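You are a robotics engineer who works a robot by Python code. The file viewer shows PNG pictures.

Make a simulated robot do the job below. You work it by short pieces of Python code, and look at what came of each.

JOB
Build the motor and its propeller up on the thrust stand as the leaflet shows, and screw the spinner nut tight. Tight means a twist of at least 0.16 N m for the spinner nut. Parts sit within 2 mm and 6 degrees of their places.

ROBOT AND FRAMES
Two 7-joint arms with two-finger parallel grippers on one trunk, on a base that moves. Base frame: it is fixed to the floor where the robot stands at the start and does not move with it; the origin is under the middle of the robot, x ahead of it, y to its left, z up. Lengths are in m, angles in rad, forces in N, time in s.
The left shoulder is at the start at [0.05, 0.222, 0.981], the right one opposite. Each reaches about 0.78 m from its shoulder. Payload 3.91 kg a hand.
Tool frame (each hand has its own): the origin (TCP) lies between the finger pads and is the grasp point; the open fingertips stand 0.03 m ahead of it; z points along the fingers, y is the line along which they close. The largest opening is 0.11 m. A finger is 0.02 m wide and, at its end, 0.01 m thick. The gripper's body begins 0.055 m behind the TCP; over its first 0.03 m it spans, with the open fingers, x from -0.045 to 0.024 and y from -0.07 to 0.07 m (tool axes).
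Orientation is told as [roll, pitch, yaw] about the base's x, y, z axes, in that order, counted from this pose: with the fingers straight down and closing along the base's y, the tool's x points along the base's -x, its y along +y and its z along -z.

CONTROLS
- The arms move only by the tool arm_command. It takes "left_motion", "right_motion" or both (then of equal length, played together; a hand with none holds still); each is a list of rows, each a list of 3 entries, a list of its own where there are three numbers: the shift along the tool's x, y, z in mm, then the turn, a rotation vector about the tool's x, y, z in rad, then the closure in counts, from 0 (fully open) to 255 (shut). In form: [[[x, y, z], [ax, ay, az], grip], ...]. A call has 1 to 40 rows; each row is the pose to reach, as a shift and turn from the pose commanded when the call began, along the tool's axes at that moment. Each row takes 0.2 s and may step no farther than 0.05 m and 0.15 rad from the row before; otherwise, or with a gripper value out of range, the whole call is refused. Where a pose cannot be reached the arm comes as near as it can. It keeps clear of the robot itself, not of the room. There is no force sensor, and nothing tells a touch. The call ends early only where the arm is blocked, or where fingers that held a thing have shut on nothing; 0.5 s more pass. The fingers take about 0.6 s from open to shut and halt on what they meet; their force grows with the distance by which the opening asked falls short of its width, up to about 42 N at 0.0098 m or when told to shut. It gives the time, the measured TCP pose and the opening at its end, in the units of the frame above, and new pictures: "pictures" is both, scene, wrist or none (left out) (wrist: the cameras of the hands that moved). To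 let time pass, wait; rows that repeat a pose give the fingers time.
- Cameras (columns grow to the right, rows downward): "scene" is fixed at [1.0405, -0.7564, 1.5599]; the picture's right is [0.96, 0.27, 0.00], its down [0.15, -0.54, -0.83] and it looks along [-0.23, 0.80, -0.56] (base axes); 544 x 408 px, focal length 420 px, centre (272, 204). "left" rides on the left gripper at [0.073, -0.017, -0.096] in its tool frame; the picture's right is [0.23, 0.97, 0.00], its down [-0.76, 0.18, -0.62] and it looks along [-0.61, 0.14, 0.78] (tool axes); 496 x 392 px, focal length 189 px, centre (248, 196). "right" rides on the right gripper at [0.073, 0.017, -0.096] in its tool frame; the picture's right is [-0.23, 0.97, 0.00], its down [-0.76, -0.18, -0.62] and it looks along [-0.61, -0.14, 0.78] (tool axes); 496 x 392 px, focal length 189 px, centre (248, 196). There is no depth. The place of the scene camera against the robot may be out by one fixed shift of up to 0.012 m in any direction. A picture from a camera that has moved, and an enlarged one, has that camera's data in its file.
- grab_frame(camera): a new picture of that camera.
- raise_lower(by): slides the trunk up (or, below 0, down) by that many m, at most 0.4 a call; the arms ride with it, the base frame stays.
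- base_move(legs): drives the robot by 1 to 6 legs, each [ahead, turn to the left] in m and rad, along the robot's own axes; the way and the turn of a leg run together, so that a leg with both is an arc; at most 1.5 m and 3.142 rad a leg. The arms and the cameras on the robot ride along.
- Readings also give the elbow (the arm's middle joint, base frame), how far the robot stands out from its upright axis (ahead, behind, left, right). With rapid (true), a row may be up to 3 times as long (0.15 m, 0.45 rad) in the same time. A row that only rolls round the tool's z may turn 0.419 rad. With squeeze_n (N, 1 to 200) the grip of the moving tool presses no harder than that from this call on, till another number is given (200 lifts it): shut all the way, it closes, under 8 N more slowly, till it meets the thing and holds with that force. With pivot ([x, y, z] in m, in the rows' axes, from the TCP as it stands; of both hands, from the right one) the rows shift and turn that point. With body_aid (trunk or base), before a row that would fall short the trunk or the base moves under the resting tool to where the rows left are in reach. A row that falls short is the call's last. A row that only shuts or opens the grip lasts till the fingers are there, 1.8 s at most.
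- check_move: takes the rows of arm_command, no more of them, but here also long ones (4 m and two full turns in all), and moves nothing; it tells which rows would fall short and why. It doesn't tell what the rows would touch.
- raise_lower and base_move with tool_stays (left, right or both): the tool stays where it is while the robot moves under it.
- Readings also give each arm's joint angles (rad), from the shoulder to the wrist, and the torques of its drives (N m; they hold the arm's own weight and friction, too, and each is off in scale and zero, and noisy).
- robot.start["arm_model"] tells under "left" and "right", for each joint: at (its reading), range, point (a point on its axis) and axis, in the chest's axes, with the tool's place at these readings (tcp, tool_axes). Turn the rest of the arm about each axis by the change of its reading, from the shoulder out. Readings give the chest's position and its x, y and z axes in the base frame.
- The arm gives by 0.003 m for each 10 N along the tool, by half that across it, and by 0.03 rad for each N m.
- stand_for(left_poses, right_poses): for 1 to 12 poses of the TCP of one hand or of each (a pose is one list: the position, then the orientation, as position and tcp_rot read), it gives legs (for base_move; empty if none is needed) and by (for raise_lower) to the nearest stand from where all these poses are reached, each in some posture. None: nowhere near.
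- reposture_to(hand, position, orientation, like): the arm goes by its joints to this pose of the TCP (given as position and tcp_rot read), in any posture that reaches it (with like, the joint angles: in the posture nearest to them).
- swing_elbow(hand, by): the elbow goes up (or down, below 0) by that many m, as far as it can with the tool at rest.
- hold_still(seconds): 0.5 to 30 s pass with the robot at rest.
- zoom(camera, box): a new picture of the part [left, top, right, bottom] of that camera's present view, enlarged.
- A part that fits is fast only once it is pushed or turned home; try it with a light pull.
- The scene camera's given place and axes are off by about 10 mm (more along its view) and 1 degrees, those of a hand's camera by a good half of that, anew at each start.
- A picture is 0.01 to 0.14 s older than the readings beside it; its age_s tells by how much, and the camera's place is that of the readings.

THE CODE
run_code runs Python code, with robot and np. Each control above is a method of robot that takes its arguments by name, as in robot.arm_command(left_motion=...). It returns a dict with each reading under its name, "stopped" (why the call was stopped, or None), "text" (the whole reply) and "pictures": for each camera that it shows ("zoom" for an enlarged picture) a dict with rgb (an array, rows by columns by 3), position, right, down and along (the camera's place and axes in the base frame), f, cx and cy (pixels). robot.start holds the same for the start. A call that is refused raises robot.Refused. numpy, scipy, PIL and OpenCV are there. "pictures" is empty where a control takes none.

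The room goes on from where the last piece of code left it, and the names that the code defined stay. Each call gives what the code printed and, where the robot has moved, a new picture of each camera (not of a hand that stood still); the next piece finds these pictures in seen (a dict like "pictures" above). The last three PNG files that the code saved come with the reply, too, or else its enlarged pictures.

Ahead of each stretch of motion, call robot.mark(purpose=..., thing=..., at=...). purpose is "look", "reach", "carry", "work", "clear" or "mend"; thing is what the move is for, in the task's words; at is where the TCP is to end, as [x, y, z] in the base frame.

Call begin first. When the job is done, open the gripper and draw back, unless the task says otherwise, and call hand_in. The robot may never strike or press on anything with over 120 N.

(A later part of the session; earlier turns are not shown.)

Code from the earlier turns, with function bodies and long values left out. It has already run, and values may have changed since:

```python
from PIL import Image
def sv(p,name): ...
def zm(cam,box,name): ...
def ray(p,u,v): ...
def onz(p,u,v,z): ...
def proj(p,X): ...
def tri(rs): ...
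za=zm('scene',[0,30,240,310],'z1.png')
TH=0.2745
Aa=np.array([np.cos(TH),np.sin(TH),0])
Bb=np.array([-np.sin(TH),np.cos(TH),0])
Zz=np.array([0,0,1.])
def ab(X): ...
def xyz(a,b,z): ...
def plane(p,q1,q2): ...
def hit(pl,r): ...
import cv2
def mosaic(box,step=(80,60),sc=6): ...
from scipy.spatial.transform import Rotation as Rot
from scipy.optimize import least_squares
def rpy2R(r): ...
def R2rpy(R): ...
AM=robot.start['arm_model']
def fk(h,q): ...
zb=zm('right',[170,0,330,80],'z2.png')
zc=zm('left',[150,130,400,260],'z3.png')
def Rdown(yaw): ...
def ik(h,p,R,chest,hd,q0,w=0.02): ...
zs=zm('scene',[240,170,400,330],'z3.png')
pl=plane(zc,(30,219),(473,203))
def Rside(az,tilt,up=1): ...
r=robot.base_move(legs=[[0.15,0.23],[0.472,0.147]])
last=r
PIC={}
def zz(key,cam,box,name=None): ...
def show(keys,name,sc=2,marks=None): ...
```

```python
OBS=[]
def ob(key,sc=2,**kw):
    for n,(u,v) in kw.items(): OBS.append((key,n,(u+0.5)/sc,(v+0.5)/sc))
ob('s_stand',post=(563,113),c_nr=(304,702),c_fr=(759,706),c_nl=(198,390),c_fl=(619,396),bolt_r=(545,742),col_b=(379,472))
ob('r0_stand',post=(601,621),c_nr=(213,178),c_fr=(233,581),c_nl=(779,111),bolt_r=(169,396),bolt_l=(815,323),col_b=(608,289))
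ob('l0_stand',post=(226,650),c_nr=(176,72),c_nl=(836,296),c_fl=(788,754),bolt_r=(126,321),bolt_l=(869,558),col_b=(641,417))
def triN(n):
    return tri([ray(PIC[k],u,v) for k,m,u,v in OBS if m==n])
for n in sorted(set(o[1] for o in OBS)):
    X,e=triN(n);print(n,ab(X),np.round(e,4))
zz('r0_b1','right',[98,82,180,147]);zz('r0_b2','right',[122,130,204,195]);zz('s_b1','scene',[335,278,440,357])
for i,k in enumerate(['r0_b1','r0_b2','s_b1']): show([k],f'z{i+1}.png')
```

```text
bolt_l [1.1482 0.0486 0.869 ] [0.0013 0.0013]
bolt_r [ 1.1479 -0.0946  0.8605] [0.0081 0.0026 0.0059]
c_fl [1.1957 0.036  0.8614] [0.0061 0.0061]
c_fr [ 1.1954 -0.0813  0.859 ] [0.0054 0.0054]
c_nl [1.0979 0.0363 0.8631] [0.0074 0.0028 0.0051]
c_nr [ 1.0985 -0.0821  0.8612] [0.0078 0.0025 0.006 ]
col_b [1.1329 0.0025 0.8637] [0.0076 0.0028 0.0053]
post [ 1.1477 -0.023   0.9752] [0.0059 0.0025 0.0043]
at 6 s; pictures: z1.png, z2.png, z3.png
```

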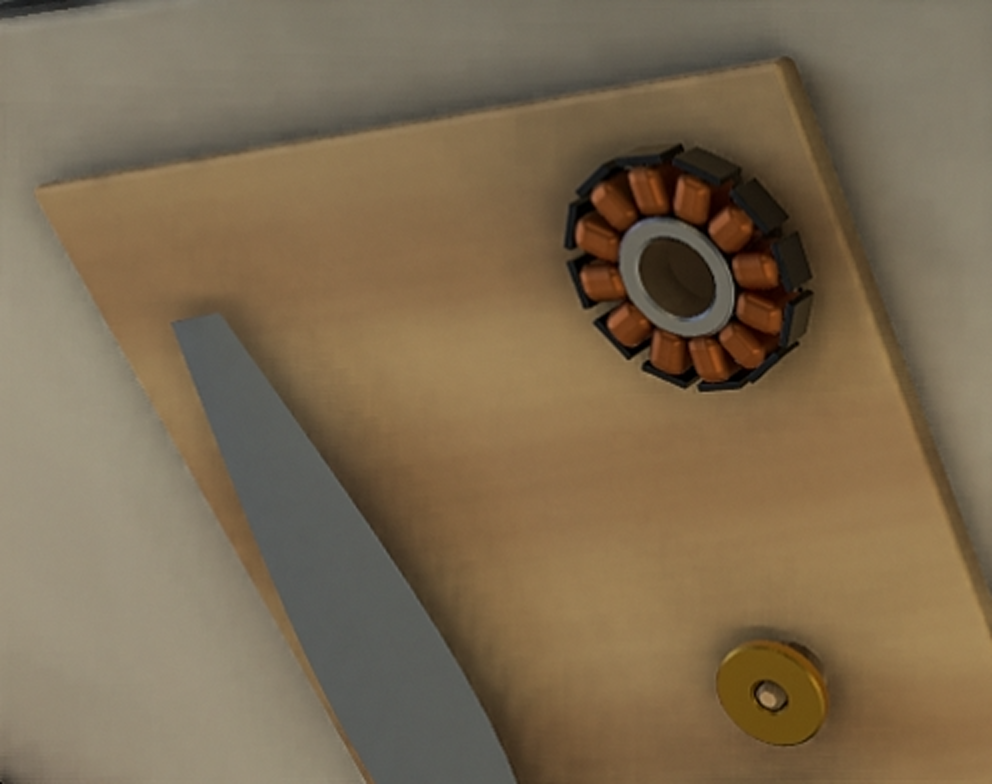

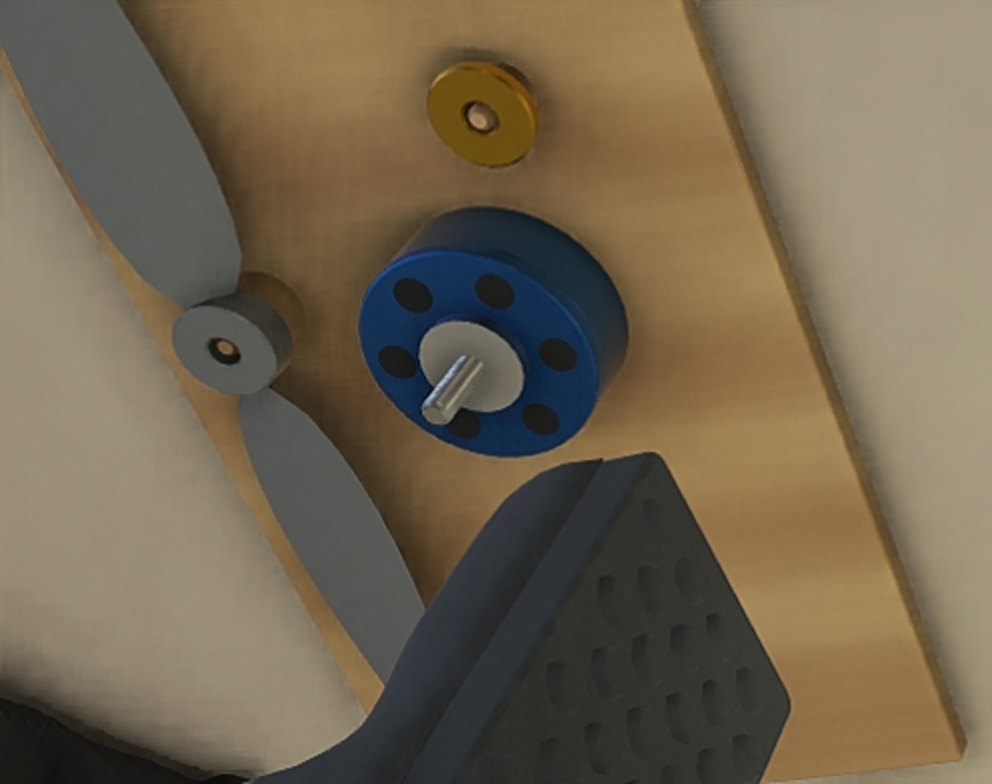

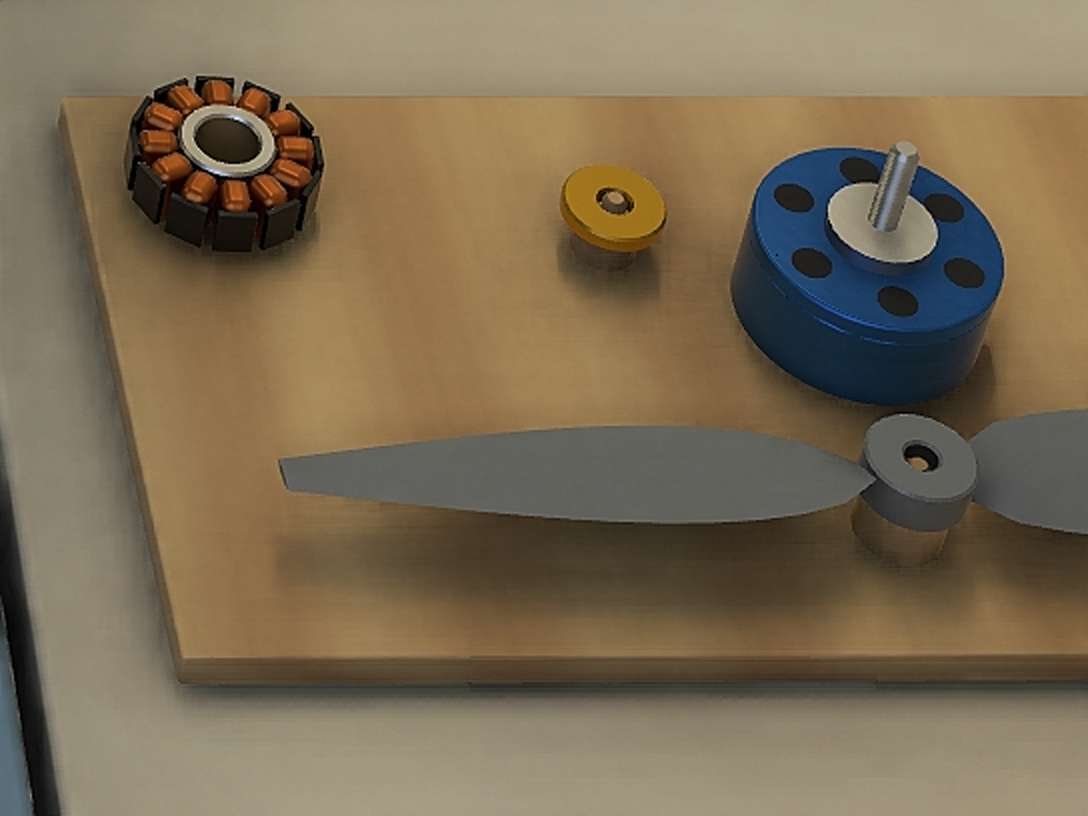

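```python
ob('r0_b1',stator=(677,277),washer=(770,696),b_nl=(776,61),b_nr=(35,189),pt1=(172,324),pt2=(220,316))
ob('r0_b2',washer=(481,117),prop=(224,350),shaft=(436,411),b_fl=(960,757),h1=(412,295),h2=(495,291),h3=(558,354),h4=(540,419))
ob('s_b1',stator=(228,140),washer=(615,200),prop=(921,456),shaft=(905,148),b_nl=(62,97),b_nr=(182,658),pt1=(289,488),pt2=(280,459),h1=(812,263),h2=(794,197),h3=(859,170),h4=(944,207))
zz('s_b2','scene',[415,280,510,351]);zz('r0_f1','right',[130,155,212,220]);zz('r0_f2','right',[315,120,397,185])
for i,k in enumerate(['s_b2','r0_f1','r0_f2']): show([k],f'z{i+1}.png')
```

```text
at 6 s; pictures: z1.png, z2.png, z3.png
```

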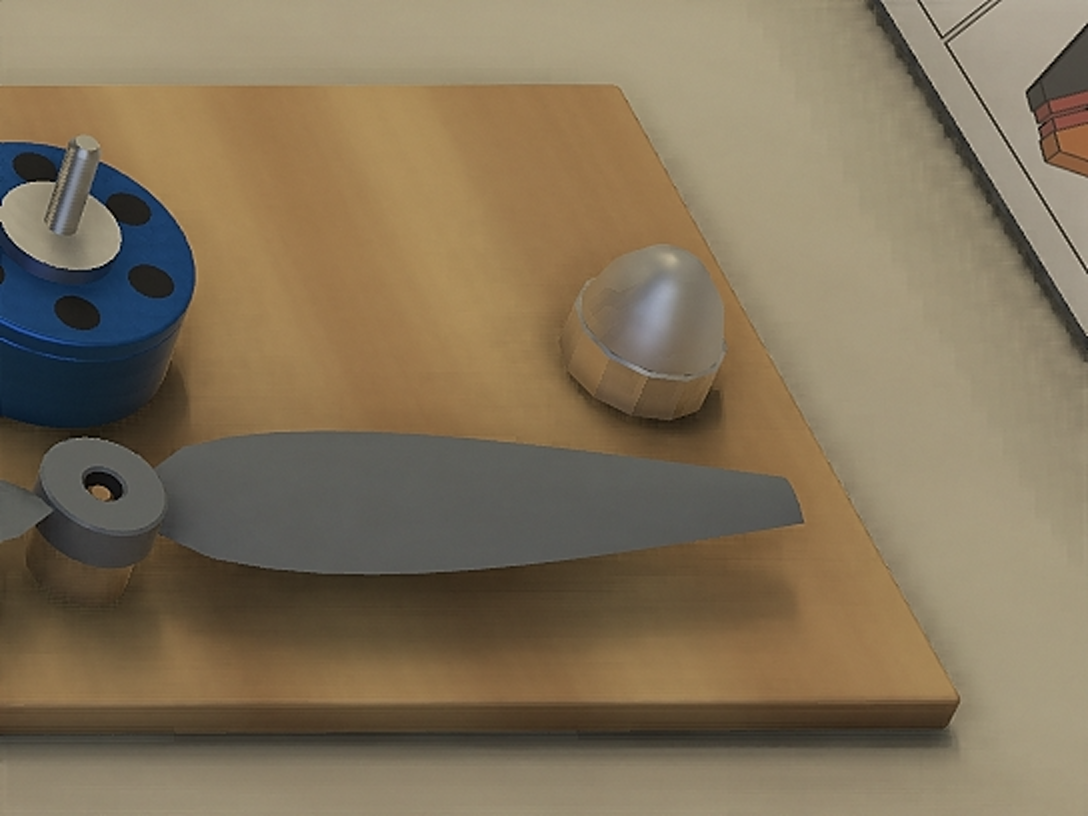

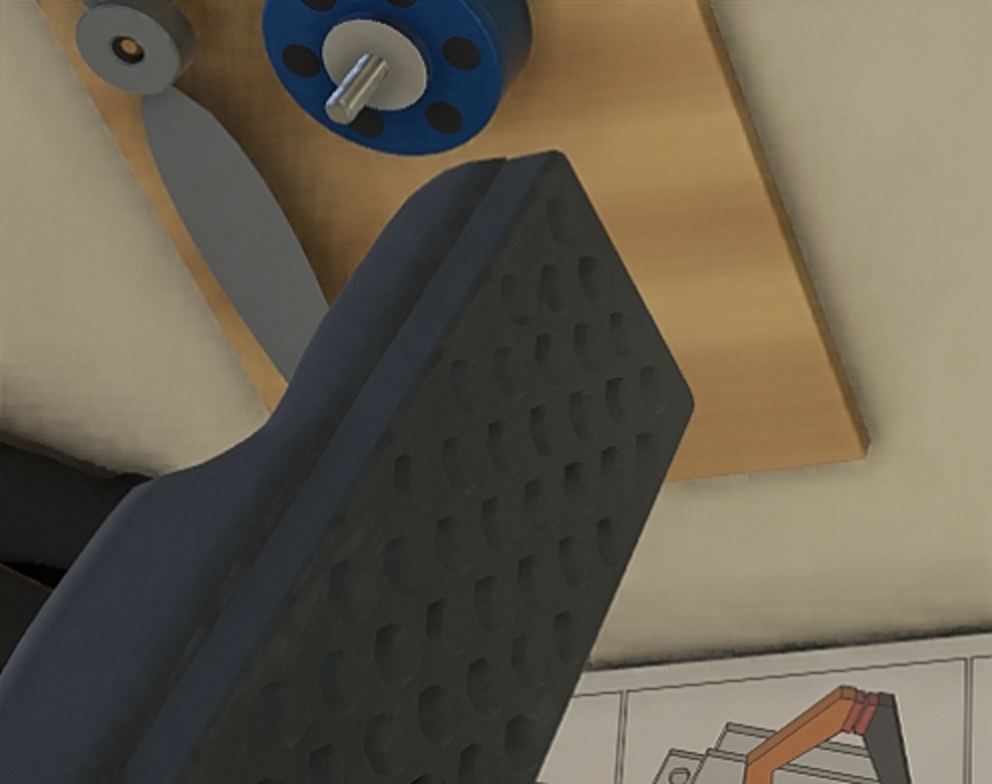

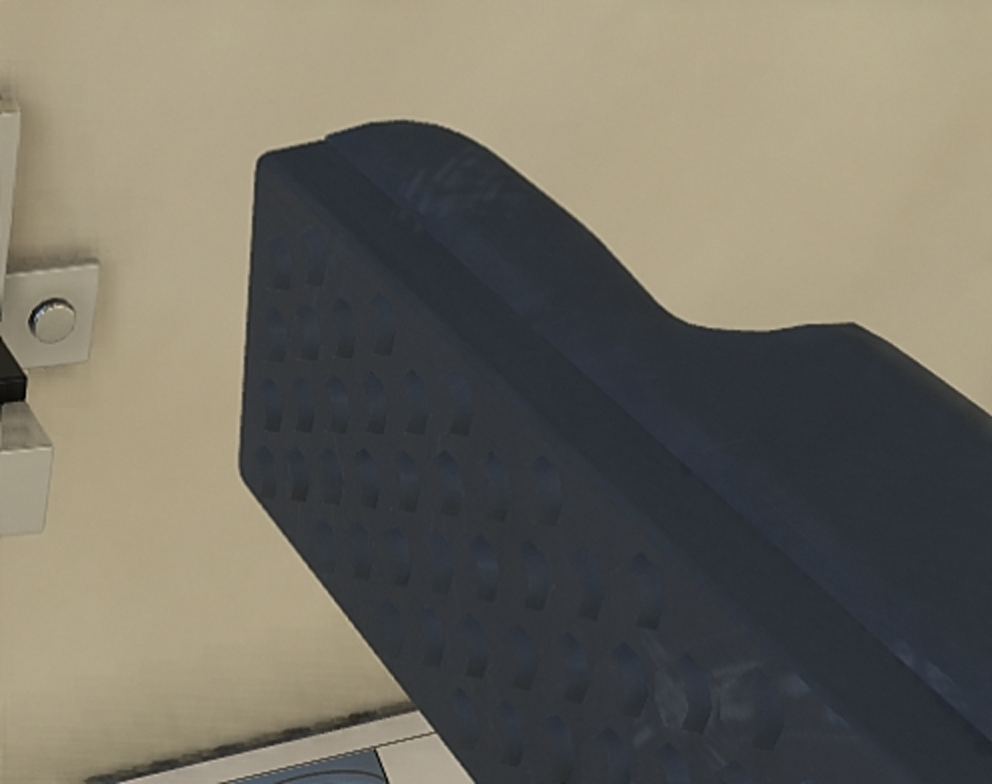

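```python
ob('s_b2',b_fl=(619,85),b_fr=(961,700),pt3=(804,522),pt4=(786,478))
p=PIC['r0_f1']
print('cam in tool',p['tR'].T@(p['position']-p['tp']),p['tR'].T@p['right'],p['tR'].T@p['down'],p['tR'].T@p['along'])
FING=[('r0_f1',1,-1,0.11,563,147),('r0_f1',-1,-1,0.11,697,404),('r0_f2',1,1,0.11,257,155),('r0_f2',-1,1,0.11,238,474)]
for k,sx,sy,g,u,v in FING:
    p=PIC[k];o,d=ray(p,(u+.5)/2,(v+.5)/2);o=p['tR'].T@(o-p['tp']);d=p['tR'].T@d
    print(o+d*(sy*g/2-o[1])/d[1],o+d*(0.03-o[2])/d[2])
CAL={'scene':np.zeros(6),'right':np.zeros(6),'left':np.zeros(6)};PN={}
def corr(p,cal=None,pn=None):
    cal=CAL if cal is None else cal;pn=PN if pn is None else pn
    c=cal[p['cam']];M=np.stack([p['right'],p['down'],p['along']],1);pos=np.array(p['position'],float)
    out={'f':p['f'],'cx':p['cx'],'cy':p['cy']}
    if p['cam']=='scene':
        M=Rot.from_rotvec(c[3:]).as_matrix()@M;pos=pos+c[:3]
    else:
        tR=p['tR'];M=Rot.from_rotvec(tR@c[3:]).as_matrix()@M;pos=pos+tR@c[:3]
        n=pn.get((p['cam'],p['clock']));out['tp']=p['tp'];out['tR']=tR
        if n is not None:
            Rn=Rot.from_rotvec(n[3:]).as_matrix();M=Rn@M;pos=p['tp']+n[:3]+Rn@(pos-p['tp']);out['tp']=p['tp']+n[:3];out['tR']=Rn@tR
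    out.update(position=pos,right=M[:,0],down=M[:,1],along=M[:,2]);return out
LEVEL=[['b_nl','b_nr','b_fl','b_fr'],['c_nr','c_fr','c_nl','c_fl','col_b'],['bolt_r','bolt_l'],['h1','h2','h3','h4','h5','h6']]
PT={};SF=[]
def BA(verbose=True):
    global CAL,PN,PT,FW
    names=sorted(set(o[1] for o in OBS));cnt={n:len(set((PIC[o[0]]['cam'],PIC[o[0]].get('clock')) for o in OBS if o[1]==n)) for n in names}
    names=[n for n in names if cnt[n]>1 or any(n in L for L in LEVEL)]
    poses=sorted(set((PIC[o[0]]['cam'],PIC[o[0]]['clock']) for o in OBS if PIC[o[0]]['cam']!='scene'))
    X0=[PT[n] if n in PT else (triN(n)[0] if cnt[n]>1 else [onz(PIC[k],u,v,0.87) for k,m,u,v in OBS if m==n][0]) for n in names]
    keys=sorted(set(o[0] for o in OBS)|set(f[0] for f in FING)|set(f[0] for f in SF))
    def unpack(x):
        cal={'scene':x[0:6],'right':x[6:12],'left':x[12:18]};fw=x[18:20]
        pn={k:x[20+6*i:26+6*i] for i,k in enumerate(poses)};P=x[20+6*len(poses):].reshape(-1,3)
        return cal,fw,pn,dict(zip(names,P))
    def f(x,dbg=False):
        cal,fw,pn,P=unpack(x);C={k:corr(PIC[k],cal,pn) for k in keys};r=[]
        for k,n,u,v in OBS:
            if n in P:
                e=proj(C[k],P[n])-(u,v);dist=(P[n]-C[k]['position'])@C[k]['along'];s=np.hypot(0.6,0.00015*C[k]['f']/dist);r.append(e/s)
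                if dbg and np.abs(e/s).max()>2: print('  res',k,n,e)
        for k,sx,sy,g,u,v in FING:
            e=proj(C[k],C[k]['tp']+C[k]['tR']@np.array([sx*(0.01+fw[0]),sy*g/2,0.03+fw[1]]))-((u+.5)/2,(v+.5)/2);r.append(e/2)
            if dbg and np.abs(e).max()>3: print('  fing',k,e)
        for k,hk,loc,u,v in SF:
            h=corr(PIC[hk],cal,pn);e=proj(C[k],h['tp']+h['tR']@np.array(loc))-((u+.5)/2,(v+.5)/2);r.append(e/2)
            if dbg: print('  sf',k,e)
        r+=[cal['scene'][:3]/0.012,cal['scene'][3:]/0.014,cal['right'][:3]/0.004,cal['right'][3:]/0.008,cal['left'][:3]/0.004,cal['left'][3:]/0.008,fw/0.0007]
        for k in pn: r+=[pn[k][:3]/0.0006,pn[k][3:]/0.0012]
        for L in LEVEL:
            zs=np.array([P[n][2] for n in L if n in P]);r.append((zs-zs.mean())/0.0002)
        r.append(((P['c_nr']+P['c_fr']+P['c_nl']+P['c_fl'])/4-P['post'])[:2]/0.001)
        return np.concatenate(r)
    x0=np.r_[CAL['scene'],CAL['right'],CAL['left'],0,0,np.concatenate([PN.get(k,np.zeros(6)) for k in poses]),np.concatenate(X0)]
    s=least_squares(f,x0,x_scale=0.001,loss='soft_l1',f_scale=2,max_nfev=25)
    CAL,FW,PN,PT=unpack(s.x);sd=np.sqrt(np.diag(np.linalg.inv(s.jac.T@s.jac)));c2,_,_,P2=unpack(sd)
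    if verbose:
        f(s.x,True);print('cost',s.cost,'fw',FW)
        for k in CAL: print(k,CAL[k],c2[k])
        for k in PN: print(k,PN[k])
        for n in names: print(n,ab(PT[n]),P2[n])
BA()
```

```text
cam in tool [ 0.0721  0.0168 -0.0947] [-0.2275  0.9738  0.0005] [-0.7617 -0.1776 -0.6231] [-0.6067 -0.1422  0.782 ]
[ 0.0119 -0.055   0.0357] [ 0.0145 -0.0519  0.03  ]
[-0.0091 -0.055   0.0352] [-0.0058 -0.0521  0.03  ]
[0.025 0.055 0.007] [0.0144 0.0637 0.03  ]
[0.0087 0.055  0.007 ] [-0.0057  0.0636  0.03  ]
  res s_stand col_b [0.5458 1.7535]
  res r0_stand c_nl [ 1.6071 -0.8185]
cost 36.330645556750426 fw [-0.0004 -0.0007]
scene [-0.0047  0.0062 -0.005   0.0011 -0.0149 -0.002 ] [0.0042 0.0098 0.0039 0.0026 0.0024 0.0027]
right [-0.0088 -0.0068  0.0045 -0.0024  0.0106 -0.0017] [0.0004 0.0006 0.0009 0.0033 0.0033 0.0026]
left [ 0.0013 -0.0001  0.0008 -0.0012  0.0055  0.007 ] [0.0028 0.0031 0.0018 0.0042 0.0039 0.0038]
('left', 6.4) [ 0.0001 -0.     -0.0001 -0.0001  0.0005 -0.0005]
('right', 6.4) [-0.0036 -0.0002  0.0003 -0.0002  0.0012  0.0002]
b_fl [ 1.2596 -0.3095  0.859 ] [0.0051 0.0021 0.0053]
b_fr [ 1.2616 -0.4588  0.8591] [0.0055 0.0032 0.0053]
b_nl [ 0.9626 -0.3148  0.8593] [0.0031 0.0024 0.0053]
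b_nr [ 0.9656 -0.4631  0.859 ] [0.0033 0.0039 0.0053]
bolt_l [1.1479 0.0455 0.8599] [0.0035 0.0028 0.0054]
bolt_r [ 1.1475 -0.0975  0.8599] [0.0037 0.0017 0.0054]
c_fl [1.197  0.0338 0.861 ] [0.0039 0.0029 0.0053]
c_fr [ 1.1962 -0.0856  0.861 ] [0.0041 0.0019 0.0053]
c_nl [1.0986 0.0333 0.8611] [0.0033 0.0025 0.0053]
c_nr [ 1.0984 -0.0851  0.8609] [0.0034 0.0016 0.0053]
col_b [ 1.1335 -0.0006  0.8613] [0.0035 0.0023 0.0053]
h1 [ 1.1056 -0.3827  0.8831] [0.004  0.0028 0.0051]
h2 [ 1.1069 -0.3645  0.8831] [0.004  0.0026 0.0051]
h3 [ 1.1229 -0.3567  0.8831] [0.0041 0.0025 0.0051]
h4 [ 1.1378 -0.3669  0.8831] [0.0042 0.0026 0.0051]
post [ 1.1478 -0.0265  0.9735] [0.0035 0.002  0.0041]
prop [ 1.114  -0.4308  0.8807] [0.0042 0.0032 0.0051]
pt1 [ 0.9884 -0.4376  0.8779] [0.0034 0.0036 0.0051]
pt2 [ 0.9884 -0.429   0.8762] [0.0034 0.0035 0.0051]
shaft [ 1.1217 -0.3745  0.9079] [0.0041 0.0026 0.0048]
stator [ 0.993  -0.3414  0.8745] [0.0032 0.0026 0.0051]
washer [ 1.0727 -0.357   0.8737] [0.0037 0.0026 0.0052]
at 6 s; pictures: none, as the robot has not moved
```

```python
r=robot.grab_frame(camera='right');print(r['text']);print({k:v for k,v in r['pictures']['right'].items() if k!='rgb'})
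r=robot.zoom(camera='right',box=[100,100,200,200]);print(r.keys())
for h in ('left','right'):
    for src,p in ((robot.start,robot.start['pictures'][h]),(last,seen[h])):
        tR=rpy2R(src[h+'_tcp_rot']);print(h,tR.T@(p['position']-np.array(src[h+'_position'])),tR.T@p['along'],tR.T@p['right'])
        Rc=np.array(src['chest axes']).T;a,b,_=fk(h,src[h+'_joint angles']);print('  fk-read',Rc@a+src['chest position']-np.array(src[h+'_position']))
```

```text
taken
{'position': array([0.9103, 0.139 , 1.3419]), 'right': array([-0.1479,  0.989 , -0.0003]), 'down': array([0.7729, 0.1158, 0.6239]), 'along': array([ 0.6171,  0.0921, -0.7814]), 'f': 188.9, 'cx': 248.0, 'cy': 196.0, 'age_s': 0.052}
dict_keys(['stopped', 'text', '3.92 times; it has an f, cx and cy of its own', 'pictures'])
left [ 0.0709 -0.019  -0.0951] [-0.6058  0.1444  0.7824] [ 0.2292  0.9733 -0.0022]
  fk-read [ 0.0019 -0.0012 -0.0007]
left [ 0.0722 -0.0157 -0.0962] [-0.6067  0.1432  0.7819] [ 0.2292  0.9733 -0.0004]
  fk-read [ 0.0006  0.0011 -0.0005]
right [ 0.0719  0.0176 -0.0958] [-0.6063 -0.1419  0.7824] [-0.2276  0.9737  0.0001]
  fk-read [ 0.0008 -0.     -0.0008]
right [ 0.0721  0.0168 -0.0947] [-0.6067 -0.1422  0.782 ] [-0.2275  0.9738  0.0005]
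  fk-read [ 0.0003  0.0004 -0.0003]
at 6 s; pictures: 041_zoom.png
```

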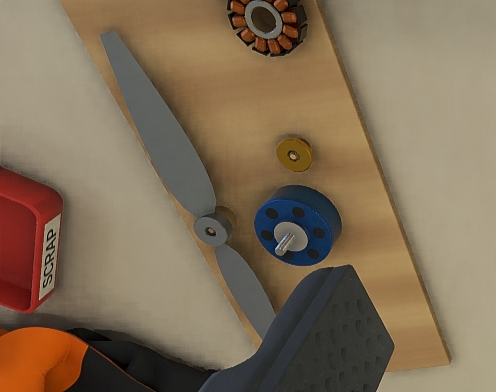

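```python
def nomM(h):
    s=1 if h=='right' else -1
    al=np.array([-0.6066,-0.1424*s,0.7821]);al/=np.linalg.norm(al);ri=np.array([-0.1424*s,0.6066,0]);ri/=np.linalg.norm(ri)
    return np.stack([ri,np.cross(al,ri),al],1),np.array([0.0725,0.017*s,-0.0958])
def toolof(p,h):
    Mn,cn=nomM(h);M=np.stack([p['right'],p['down'],p['along']],1);tR=Rot.from_matrix(M@Mn.T).as_matrix()
    return np.array(p['position'])-tR@cn,tR
def zz(key,cam,box=None,name=None):
    if box is None: p=dict(robot.grab_frame(camera=cam)['pictures'][cam])
    else: p=dict(robot.zoom(camera=cam,box=[float(b) for b in box])['pictures']['zoom'])
    p['cam']=cam;PIC[key]=p
    if cam!='scene':
        p['tp'],p['tR']=toolof(p,cam);p['clock']=last['clock']
    if name: sv(p,name)
    return p
for p in PIC.values():
    if p['cam']!='scene': p['tp'],p['tR']=toolof(p,p['cam'])
CMD={'right':[PIC['r0_f1']['tp'].copy(),rpy2R([0,0,0.378])],'left':[PIC['l0_stand']['tp'].copy(),rpy2R([0,0,0.378])]};GR={'right':0,'left':0}
print(ab(CMD['right'][0]),R2rpy(PIC['r0_f1']['tR']),ab(CMD['left'][0]),R2rpy(PIC['l0_stand']['tR']))
def cnt(gap): return int(round(255*(1-gap/0.11)))
from scipy.interpolate import PchipInterpolator
def plan(h,wps,v=0.04,w=0.12,n=None,hold=0):
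    # wps: list of (pos, R or None, grip or None)
    p0,Rs=CMD[h];P=[np.zeros(3)];W=[np.zeros(3)];G=[GR[h]];Rl=Rs
    for p,R,g in wps:
        Rl=Rl if R is None else R
        P.append(np.array(p)-p0);W.append(Rot.from_matrix(Rs.T@Rl).as_rotvec());G.append(G[-1] if g is None else g)
    P=np.array(P);W=np.array(W);G=np.array(G,float)
    seg=np.maximum(np.maximum(np.linalg.norm(np.diff(P,axis=0),axis=1)/v,np.linalg.norm(np.diff(W,axis=0),axis=1)/w),0.05);s=np.r_[0,np.cumsum(seg)]
    Pab=np.array([ab(x) for x in P]);I=PchipInterpolator(s,np.c_[Pab,W,G])
    N=n or int(np.ceil(s[-1]))+(2 if s[-1]>1.5 else 0)
    while True:
        k=np.arange(N)+0.5;vel=np.minimum(1,np.minimum(k,N-k)/2.0);t=np.cumsum(vel)/vel.sum()*s[-1];Y=I(np.minimum(t,s[-1]))
        D=np.diff(np.r_[np.zeros((1,7)),Y],axis=0)
        if np.linalg.norm(D[:,:3],axis=1).max()<0.049 and np.linalg.norm(D[:,3:6],axis=1).max()<0.147: break
        N+=1
    rows=[[[float(a) for a in Rs.T@xyz(*y[:3])*1000],[float(a) for a in y[3:6]],int(round(y[6]))] for y in Y]
    return rows+[rows[-1]]*hold
LOG=[]
def send(rows,**kw):
    global last
    r=robot.arm_command(**{h+'_motion':rw for h,rw in rows.items()},**kw);last=r
    for h,rw in rows.items():
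        p0,Rs=CMD[h];CMD[h]=[p0+Rs@np.array(rw[-1][0])/1000,Rs@Rot.from_rotvec(rw[-1][1]).as_matrix()];GR[h]=rw[-1][2]
        p=zz(h[0]+'_now',h)
        LOG.append((h,r['clock'],CMD[h][0].copy(),CMD[h][1].copy(),np.array(r[h+'_position']),p['tp'],p['tR'],r))
        print(h,'t',r['clock'],'stopped',r['stopped'],'gap',r[h+'_finger_gap'],'\n cmd',ab(CMD[h][0]),R2rpy(CMD[h][1])-[0,0,TH],'\n read-cmd',ab(r[h+'_position']-CMD[h][0]),'cam-cmd',ab(p['tp']-CMD[h][0]),'rot',ab(Rot.from_matrix(p['tR']@CMD[h][1].T).as_rotvec()),'\n q',r[h+'_joint angles'],'tq',r[h+'_joint torques'],'chest',ab(r['chest position']))
    if r['stopped']: print(r['text'])
    return r
def go(h,wps,v=0.04,w=0.12,n=None,hold=0,**kw): return send({h:plan(h,wps,v,w,n,hold)},**kw)
def zat(key,cam,X,half=41):
    p=zz('tmp',cam);u,v=proj(corr(p),X);W_,H_=(544,408) if cam=='scene' else (496,392);hh=half*H_/W_
    u=np.clip(u,half,W_-half);v=np.clip(v,hh,H_-hh)
    return zz(key,cam,[round(u-half),round(v-hh),round(u+half),round(v+hh)])
c=corr(PIC['r0_b1']);co=np.array([ab(onz(c,u/2,v/2,0.8745)) for u,v in [(647,188),(692,199),(731,228),(756,269),(758,313),(743,346),(709,358),(668,352),(628,324),(601,283),(597,237),(613,203)]])
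d=co-co.mean(0);print(np.degrees(np.angle(np.exp(12j*np.arctan2(d[:,1],d[:,0])).sum())/12))
rows=plan('right',[(xyz(0.99,-0.31,1.06),None,None)])
for tgt,yw in [((0.993,-0.341,0.895),0),((1.232,-0.38,0.895),-0.3),((1.232,-0.38,0.95),-0.3),((1.114,-0.431,0.9),0)]:
    print(robot.check_move(right_motion=plan('right',[(xyz(*tgt),Rdown(yw),0)]))['text'])
```

```text
[ 0.9879 -0.1223  1.2462] [-0.0005 -0.001   0.379 ] [1.0242 0.1675 1.2226] [-0.0015 -0.0012  0.3777]
-2.7284820803272813
every row is in reach
every row is in reach
every row is in reach
every row is in reach
at 6 s; pictures: scene
```

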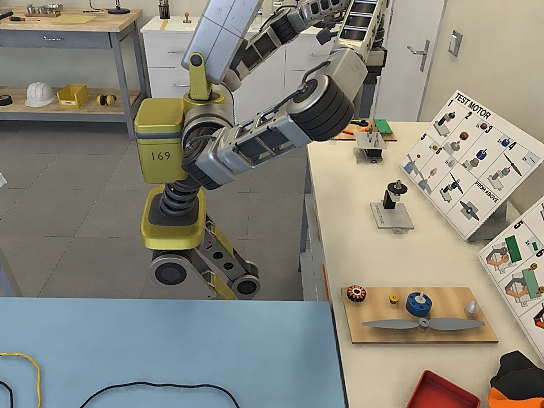

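```python
def mark(pu,th,p): robot.mark(purpose=pu,thing=th,at=[float(v) for v in p])
mark('reach','stator of the motor',xyz(0.993,-0.341,0.892))
r=go('right',[(xyz(0.992,-0.315,1.03),Rdown(-0.03),cnt(0.074)),(xyz(0.993,-0.341,0.945),Rdown(-0.047),cnt(0.066))])
zat('r1_st','right',PT['stator'],70);zat('s1_f','scene',CMD['right'][0]-[0,0,0.04],45);zat('r1_b','right',PT['h1'],60)
for i,k in enumerate(['r1_st','s1_f','r1_b']): show([k],f'z{i+1}.png')
```

```text
right t 9.3 stopped None gap 0.0668 
 cmd [ 0.993 -0.341  0.945] [ 0.     0.    -0.047] 
 read-cmd [-0.0033 -0.0021  0.0011] cam-cmd [-0.0034 -0.0015  0.0009] rot [0.0045 0.0038 0.0019] 
 q [2.098, 1.431, -2.121, 2.047, -1.517, 1.517, -2.398] tq [6.75, -4.28, 5.99, -0.54, 0.0, 0.0, -0.09] chest [ 0.6    -0.0116  1.1306]
at 9 s; pictures: scene, right, z1.png, z2.png, z3.png
```

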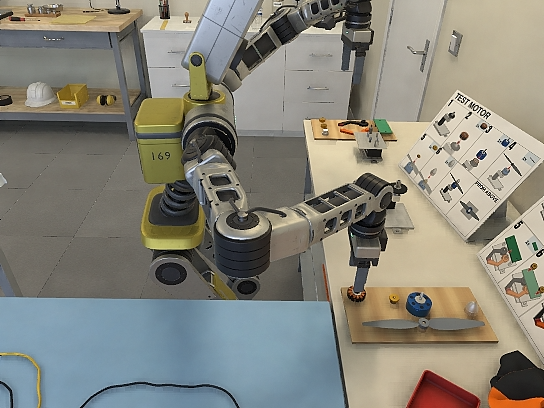

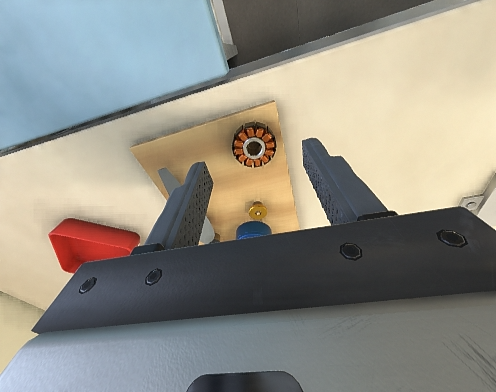

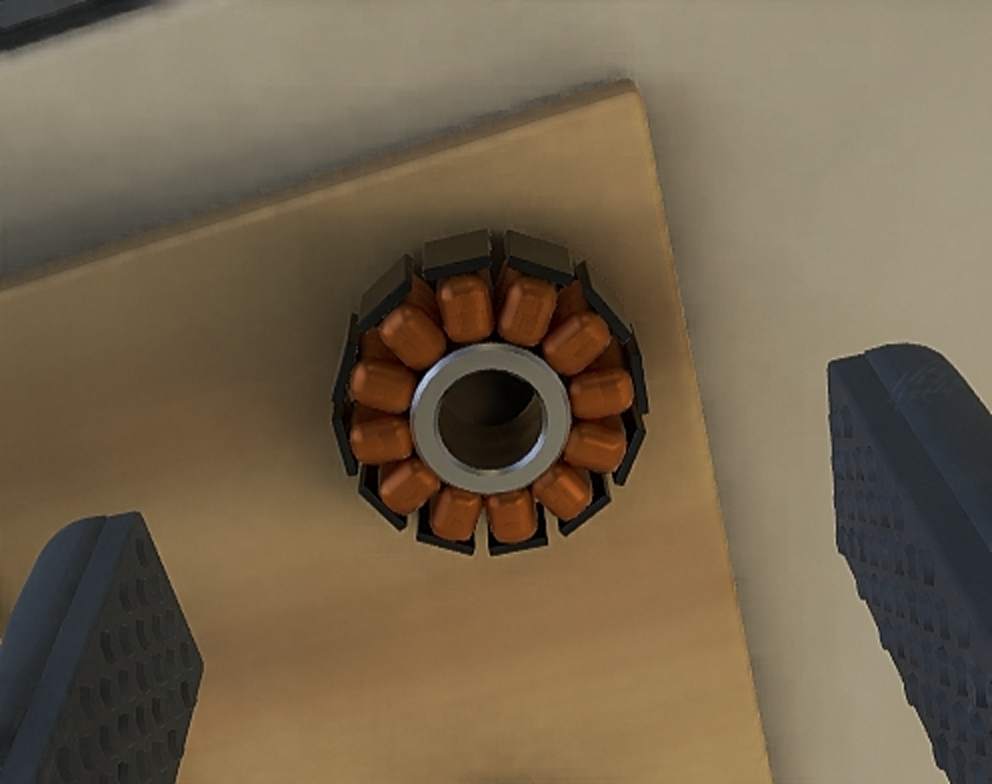

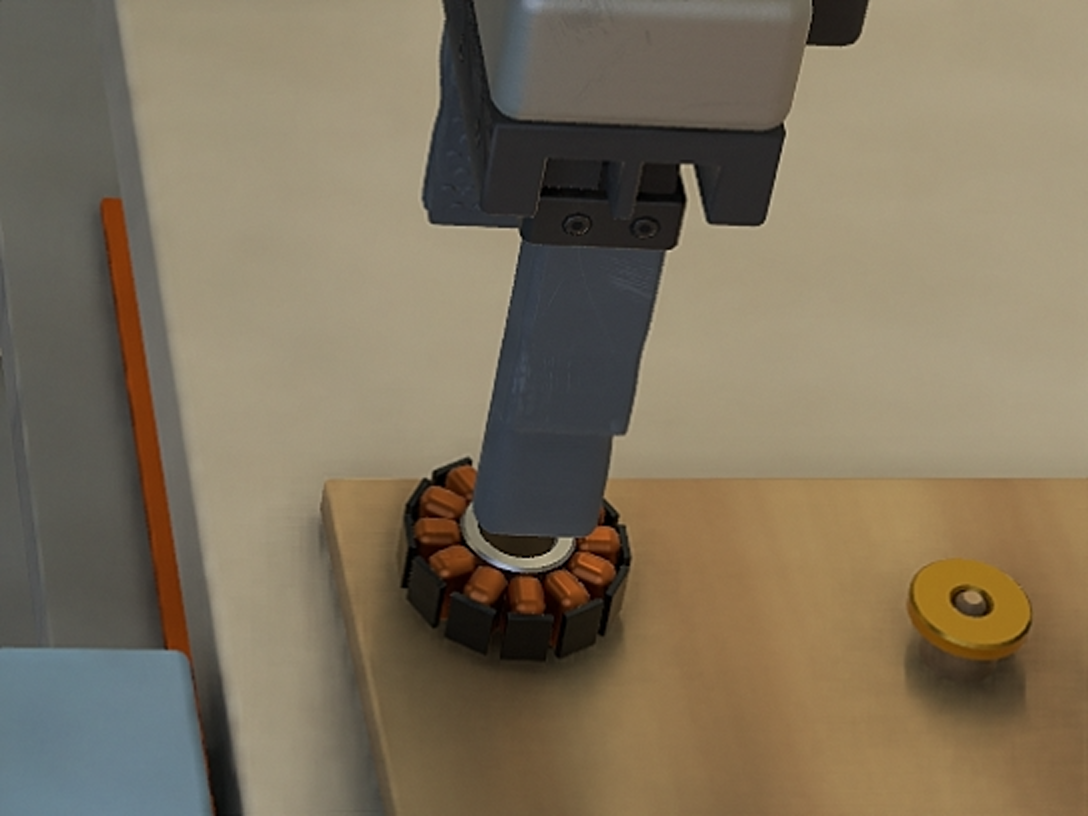

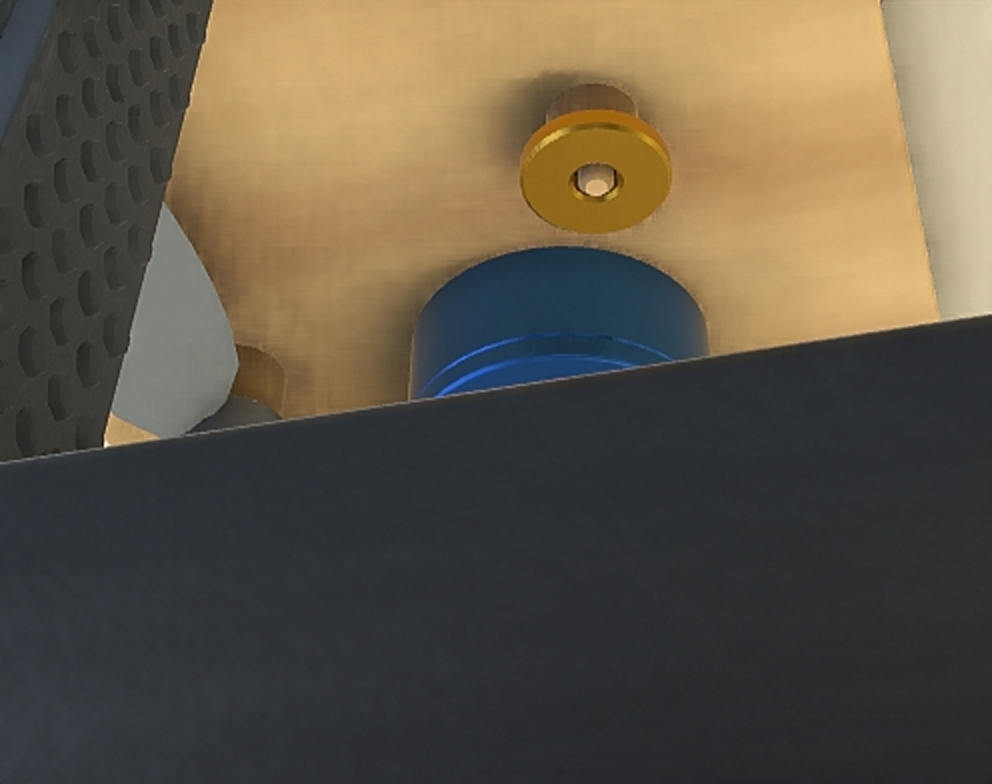

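```python
ob('r1_st',stator=(491,421),b_nl=(638,92));ob('r1_b',washer=(596,182))
FING+=[('r1_st',1,-1,0.0666,139,510),('r1_st',-1,-1,0.0666,205,666),('r1_st',1,1,0.0666,828,360),('r1_st',-1,1,0.0666,835,551)]
SF=[('s1_f','r1_st',(0.0096,0.0333,0.0295),425,222),('s1_f','r1_st',(0,-0.0425,0.029),536,535)]
import inspect
_ls=least_squares
def least_squares(*a,**k):
    k.pop('loss',None);k.pop('f_scale',None);return _ls(*a,**k)
BA()
zz('r1_c','right',[120,130,202,195]);zz('r1_d','right',[414,165,496,230])
for i,k in enumerate(['r1_c','r1_d']): show([k],f'z{i+1}.png')
```

```text
fing r1_st [-0.3493 -4.1431]
  sf s1_f [1.1963 0.6992]
  sf s1_f [-1.4772 -3.0303]
cost 30.362769779149776 fw [-0.0003 -0.0009]
scene [-0.0061  0.01   -0.0025 -0.0045 -0.0221 -0.0052] [0.0024 0.0021 0.0026 0.0021 0.002  0.0023]
right [-0.0087 -0.0067  0.0059 -0.0003  0.0059 -0.002 ] [0.0003 0.0004 0.0006 0.0022 0.0023 0.002 ]
left [-0.0048 -0.      0.0042  0.0019  0.0044  0.0099] [0.0019 0.002  0.0017 0.0037 0.0034 0.0033]
('left', 6.4) [ 0.0001  0.     -0.0001 -0.0001  0.0001 -0.0002]
('right', 6.4) [-0.0005 -0.0003 -0.0001 -0.0001  0.0005 -0.0006]
('right', 9.3) [ 0.0004  0.0003  0.0002  0.0002 -0.0002  0.0006]
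b_fl [ 1.2657 -0.3116  0.8582] [0.0012 0.0009 0.001 ]
b_fr [ 1.2681 -0.4599  0.8582] [0.0013 0.0011 0.001 ]
b_nl [ 0.9683 -0.3165  0.8583] [0.0006 0.0006 0.001 ]
b_nr [ 0.9709 -0.4646  0.8582] [0.0008 0.0008 0.001 ]
bolt_l [1.1546 0.0443 0.857 ] [0.0012 0.0011 0.0012]
bolt_r [ 1.1541 -0.0991  0.857 ] [0.001  0.0009 0.0012]
c_fl [1.2041 0.0322 0.8575] [0.0013 0.0012 0.0013]
c_fr [ 1.2033 -0.0869  0.8577] [0.0012 0.001  0.0012]
c_nl [1.1054 0.032  0.8575] [0.0011 0.0011 0.0012]
c_nr [ 1.105  -0.0866  0.8576] [0.001  0.0008 0.0012]
col_b [ 1.1403 -0.0019  0.8579] [0.0011 0.001  0.0012]
h1 [ 1.111  -0.3845  0.8825] [0.0008 0.0008 0.0009]
h2 [ 1.1123 -0.3664  0.8825] [0.0008 0.0007 0.0009]
h3 [ 1.1284 -0.3586  0.8825] [0.0008 0.0007 0.0009]
h4 [ 1.1433 -0.3688  0.8825] [0.0009 0.0008 0.0009]
post [ 1.1541 -0.0276  0.9706] [0.001  0.0009 0.001 ]
prop [ 1.1193 -0.4325  0.8805] [0.0009 0.0008 0.001 ]
pt1 [ 0.9936 -0.4391  0.8771] [0.0007 0.0008 0.001 ]
pt2 [ 0.9937 -0.4305  0.8754] [0.0007 0.0008 0.001 ]
shaft [ 1.1269 -0.3762  0.9075] [0.0008 0.0007 0.0009]
stator [ 0.9984 -0.3431  0.8732] [0.0007 0.0006 0.0009]
washer [ 1.0782 -0.3589  0.8727] [0.0008 0.0007 0.0009]
at 9 s; pictures: z1.png, z2.png
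```

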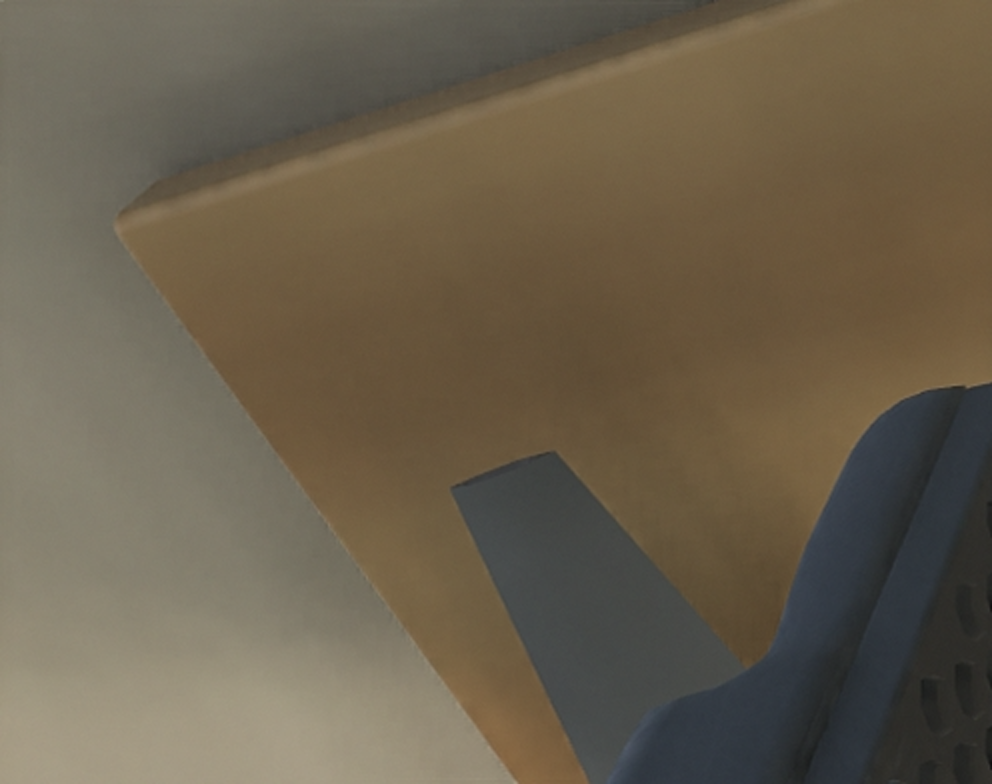

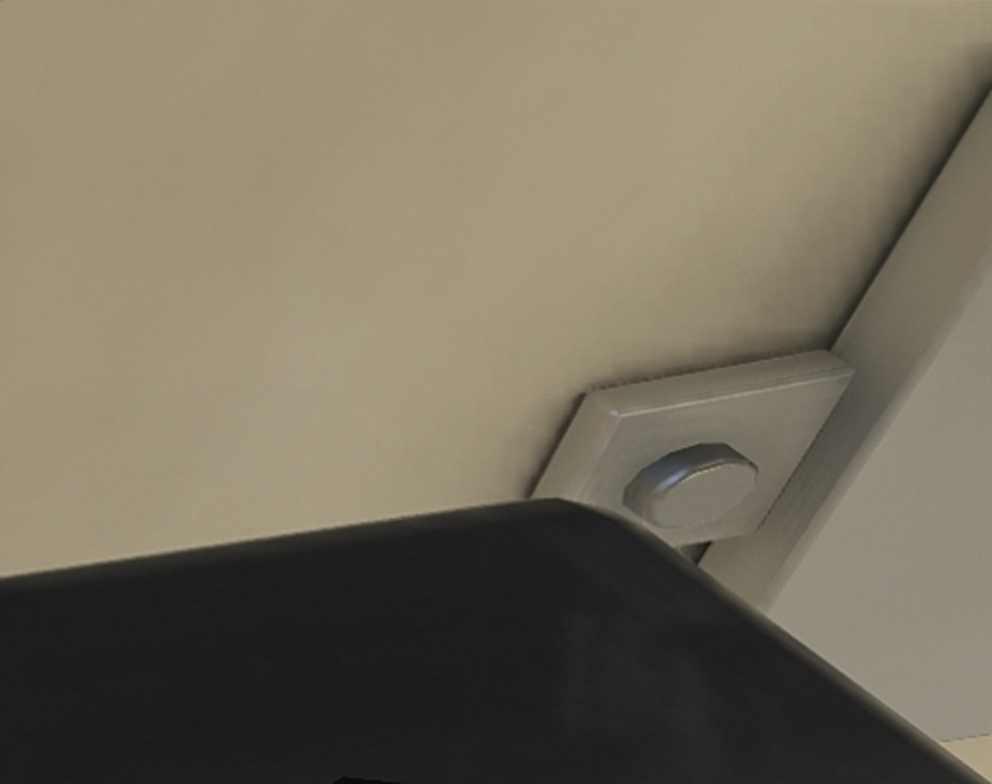

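```python
ob('r1_c',b_nr=(114,232),pt1=(451,489),pt2=(556,452));ob('r1_d',bolt_r=(709,495))
BA()
def sync(h,key=None):
    c=corr(PIC[key or h[0]+'_now']);CMD[h]=[c['tp'].copy(),c['tR'].copy()]
sync('right')
st=ab(PT['stator'])
mark('reach','stator of the motor',xyz(st[0],st[1],0.890))
r=go('right',[(xyz(st[0],st[1],0.915),Rdown(-0.047),None),(xyz(st[0],st[1],0.890),None,cnt(0.056))],v=0.02)
zat('r2_st','right',PT['stator'],80);zat('s2_f','scene',PT['stator']+[0,0,0.01],45)
for i,k in enumerate(['r2_st','s2_f']): show([k],f'z{i+1}.png')
```

```text
fing r1_st [-0.381  -4.1729]
  sf s1_f [1.4453 0.4077]
  sf s1_f [-1.2989 -3.5342]
cost 40.113576091113416 fw [-0.0003 -0.0011]
scene [-0.0059  0.0091 -0.0033 -0.0033 -0.0221 -0.0048] [0.0023 0.0021 0.0025 0.002  0.002  0.0022]
right [-0.0087 -0.0067  0.0056 -0.0004  0.0064 -0.002 ] [0.0003 0.0004 0.0006 0.0019 0.0022 0.002 ]
left [-0.0045 -0.0002  0.0038  0.0016  0.0043  0.0097] [0.0019 0.002  0.0017 0.0037 0.0034 0.0033]
('left', 6.4) [ 0.0001  0.     -0.0001 -0.0001  0.0001 -0.0002]
('right', 6.4) [-0.0005 -0.0003 -0.0002  0.0001  0.0003 -0.0005]
('right', 9.3) [0.0004 0.0003 0.0003 0.0001 0.     0.0005]
b_fl [ 1.2656 -0.3115  0.8583] [0.0011 0.0009 0.0009]
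b_fr [ 1.268  -0.4599  0.8583] [0.0012 0.0011 0.0009]
b_nl [ 0.9682 -0.3165  0.8584] [0.0006 0.0006 0.0009]
b_nr [ 0.9712 -0.4648  0.8584] [0.0007 0.0008 0.0009]
bolt_l [1.1544 0.0443 0.8574] [0.0011 0.001  0.0011]
bolt_r [ 1.1539 -0.099   0.8574] [0.0009 0.0008 0.001 ]
c_fl [1.2039 0.0323 0.858 ] [0.0012 0.001  0.0011]
c_fr [ 1.2031 -0.0868  0.8581] [0.0011 0.0008 0.0011]
c_nl [1.1052 0.032  0.858 ] [0.001  0.0009 0.0011]
c_nr [ 1.1048 -0.0865  0.8579] [0.0009 0.0007 0.0011]
col_b [ 1.1401 -0.0019  0.8583] [0.001  0.0009 0.0011]
h1 [ 1.111  -0.3845  0.8825] [0.0008 0.0007 0.0009]
h2 [ 1.1123 -0.3664  0.8825] [0.0008 0.0007 0.0009]
h3 [ 1.1283 -0.3585  0.8825] [0.0008 0.0007 0.0009]
h4 [ 1.1432 -0.3687  0.8825] [0.0008 0.0007 0.0009]
post [ 1.1539 -0.0276  0.9709] [0.0009 0.0008 0.0009]
prop [ 1.1193 -0.4325  0.8804] [0.0008 0.0008 0.001 ]
pt1 [ 0.9934 -0.4391  0.8768] [0.0007 0.0007 0.0009]
pt2 [ 0.9934 -0.4305  0.8749] [0.0007 0.0007 0.0009]
shaft [ 1.1269 -0.3762  0.9075] [0.0008 0.0007 0.0009]
stator [ 0.9984 -0.3431  0.8732] [0.0006 0.0006 0.0009]
washer [ 1.0782 -0.3589  0.8727] [0.0007 0.0006 0.0009]
right t 10.8 stopped None gap 0.0555 
 cmd [ 0.9984 -0.3431  0.89  ] [ 0.     0.    -0.047] 
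 read-cmd [ 0.0043  0.0025 -0.0003] cam-cmd [ 0.0052  0.0026 -0.0017] rot [-0.0035 -0.0018 -0.0029] 
 q [1.948, 1.367, -2.171, 1.988, -1.6, 1.332, -2.384] tq [8.29, -3.0, 5.65, 0.47, 0.04, 0.09, -0.08] chest [ 0.6001 -0.0116  1.1305]
at 11 s; pictures: scene, right, z1.png, z2.png
```

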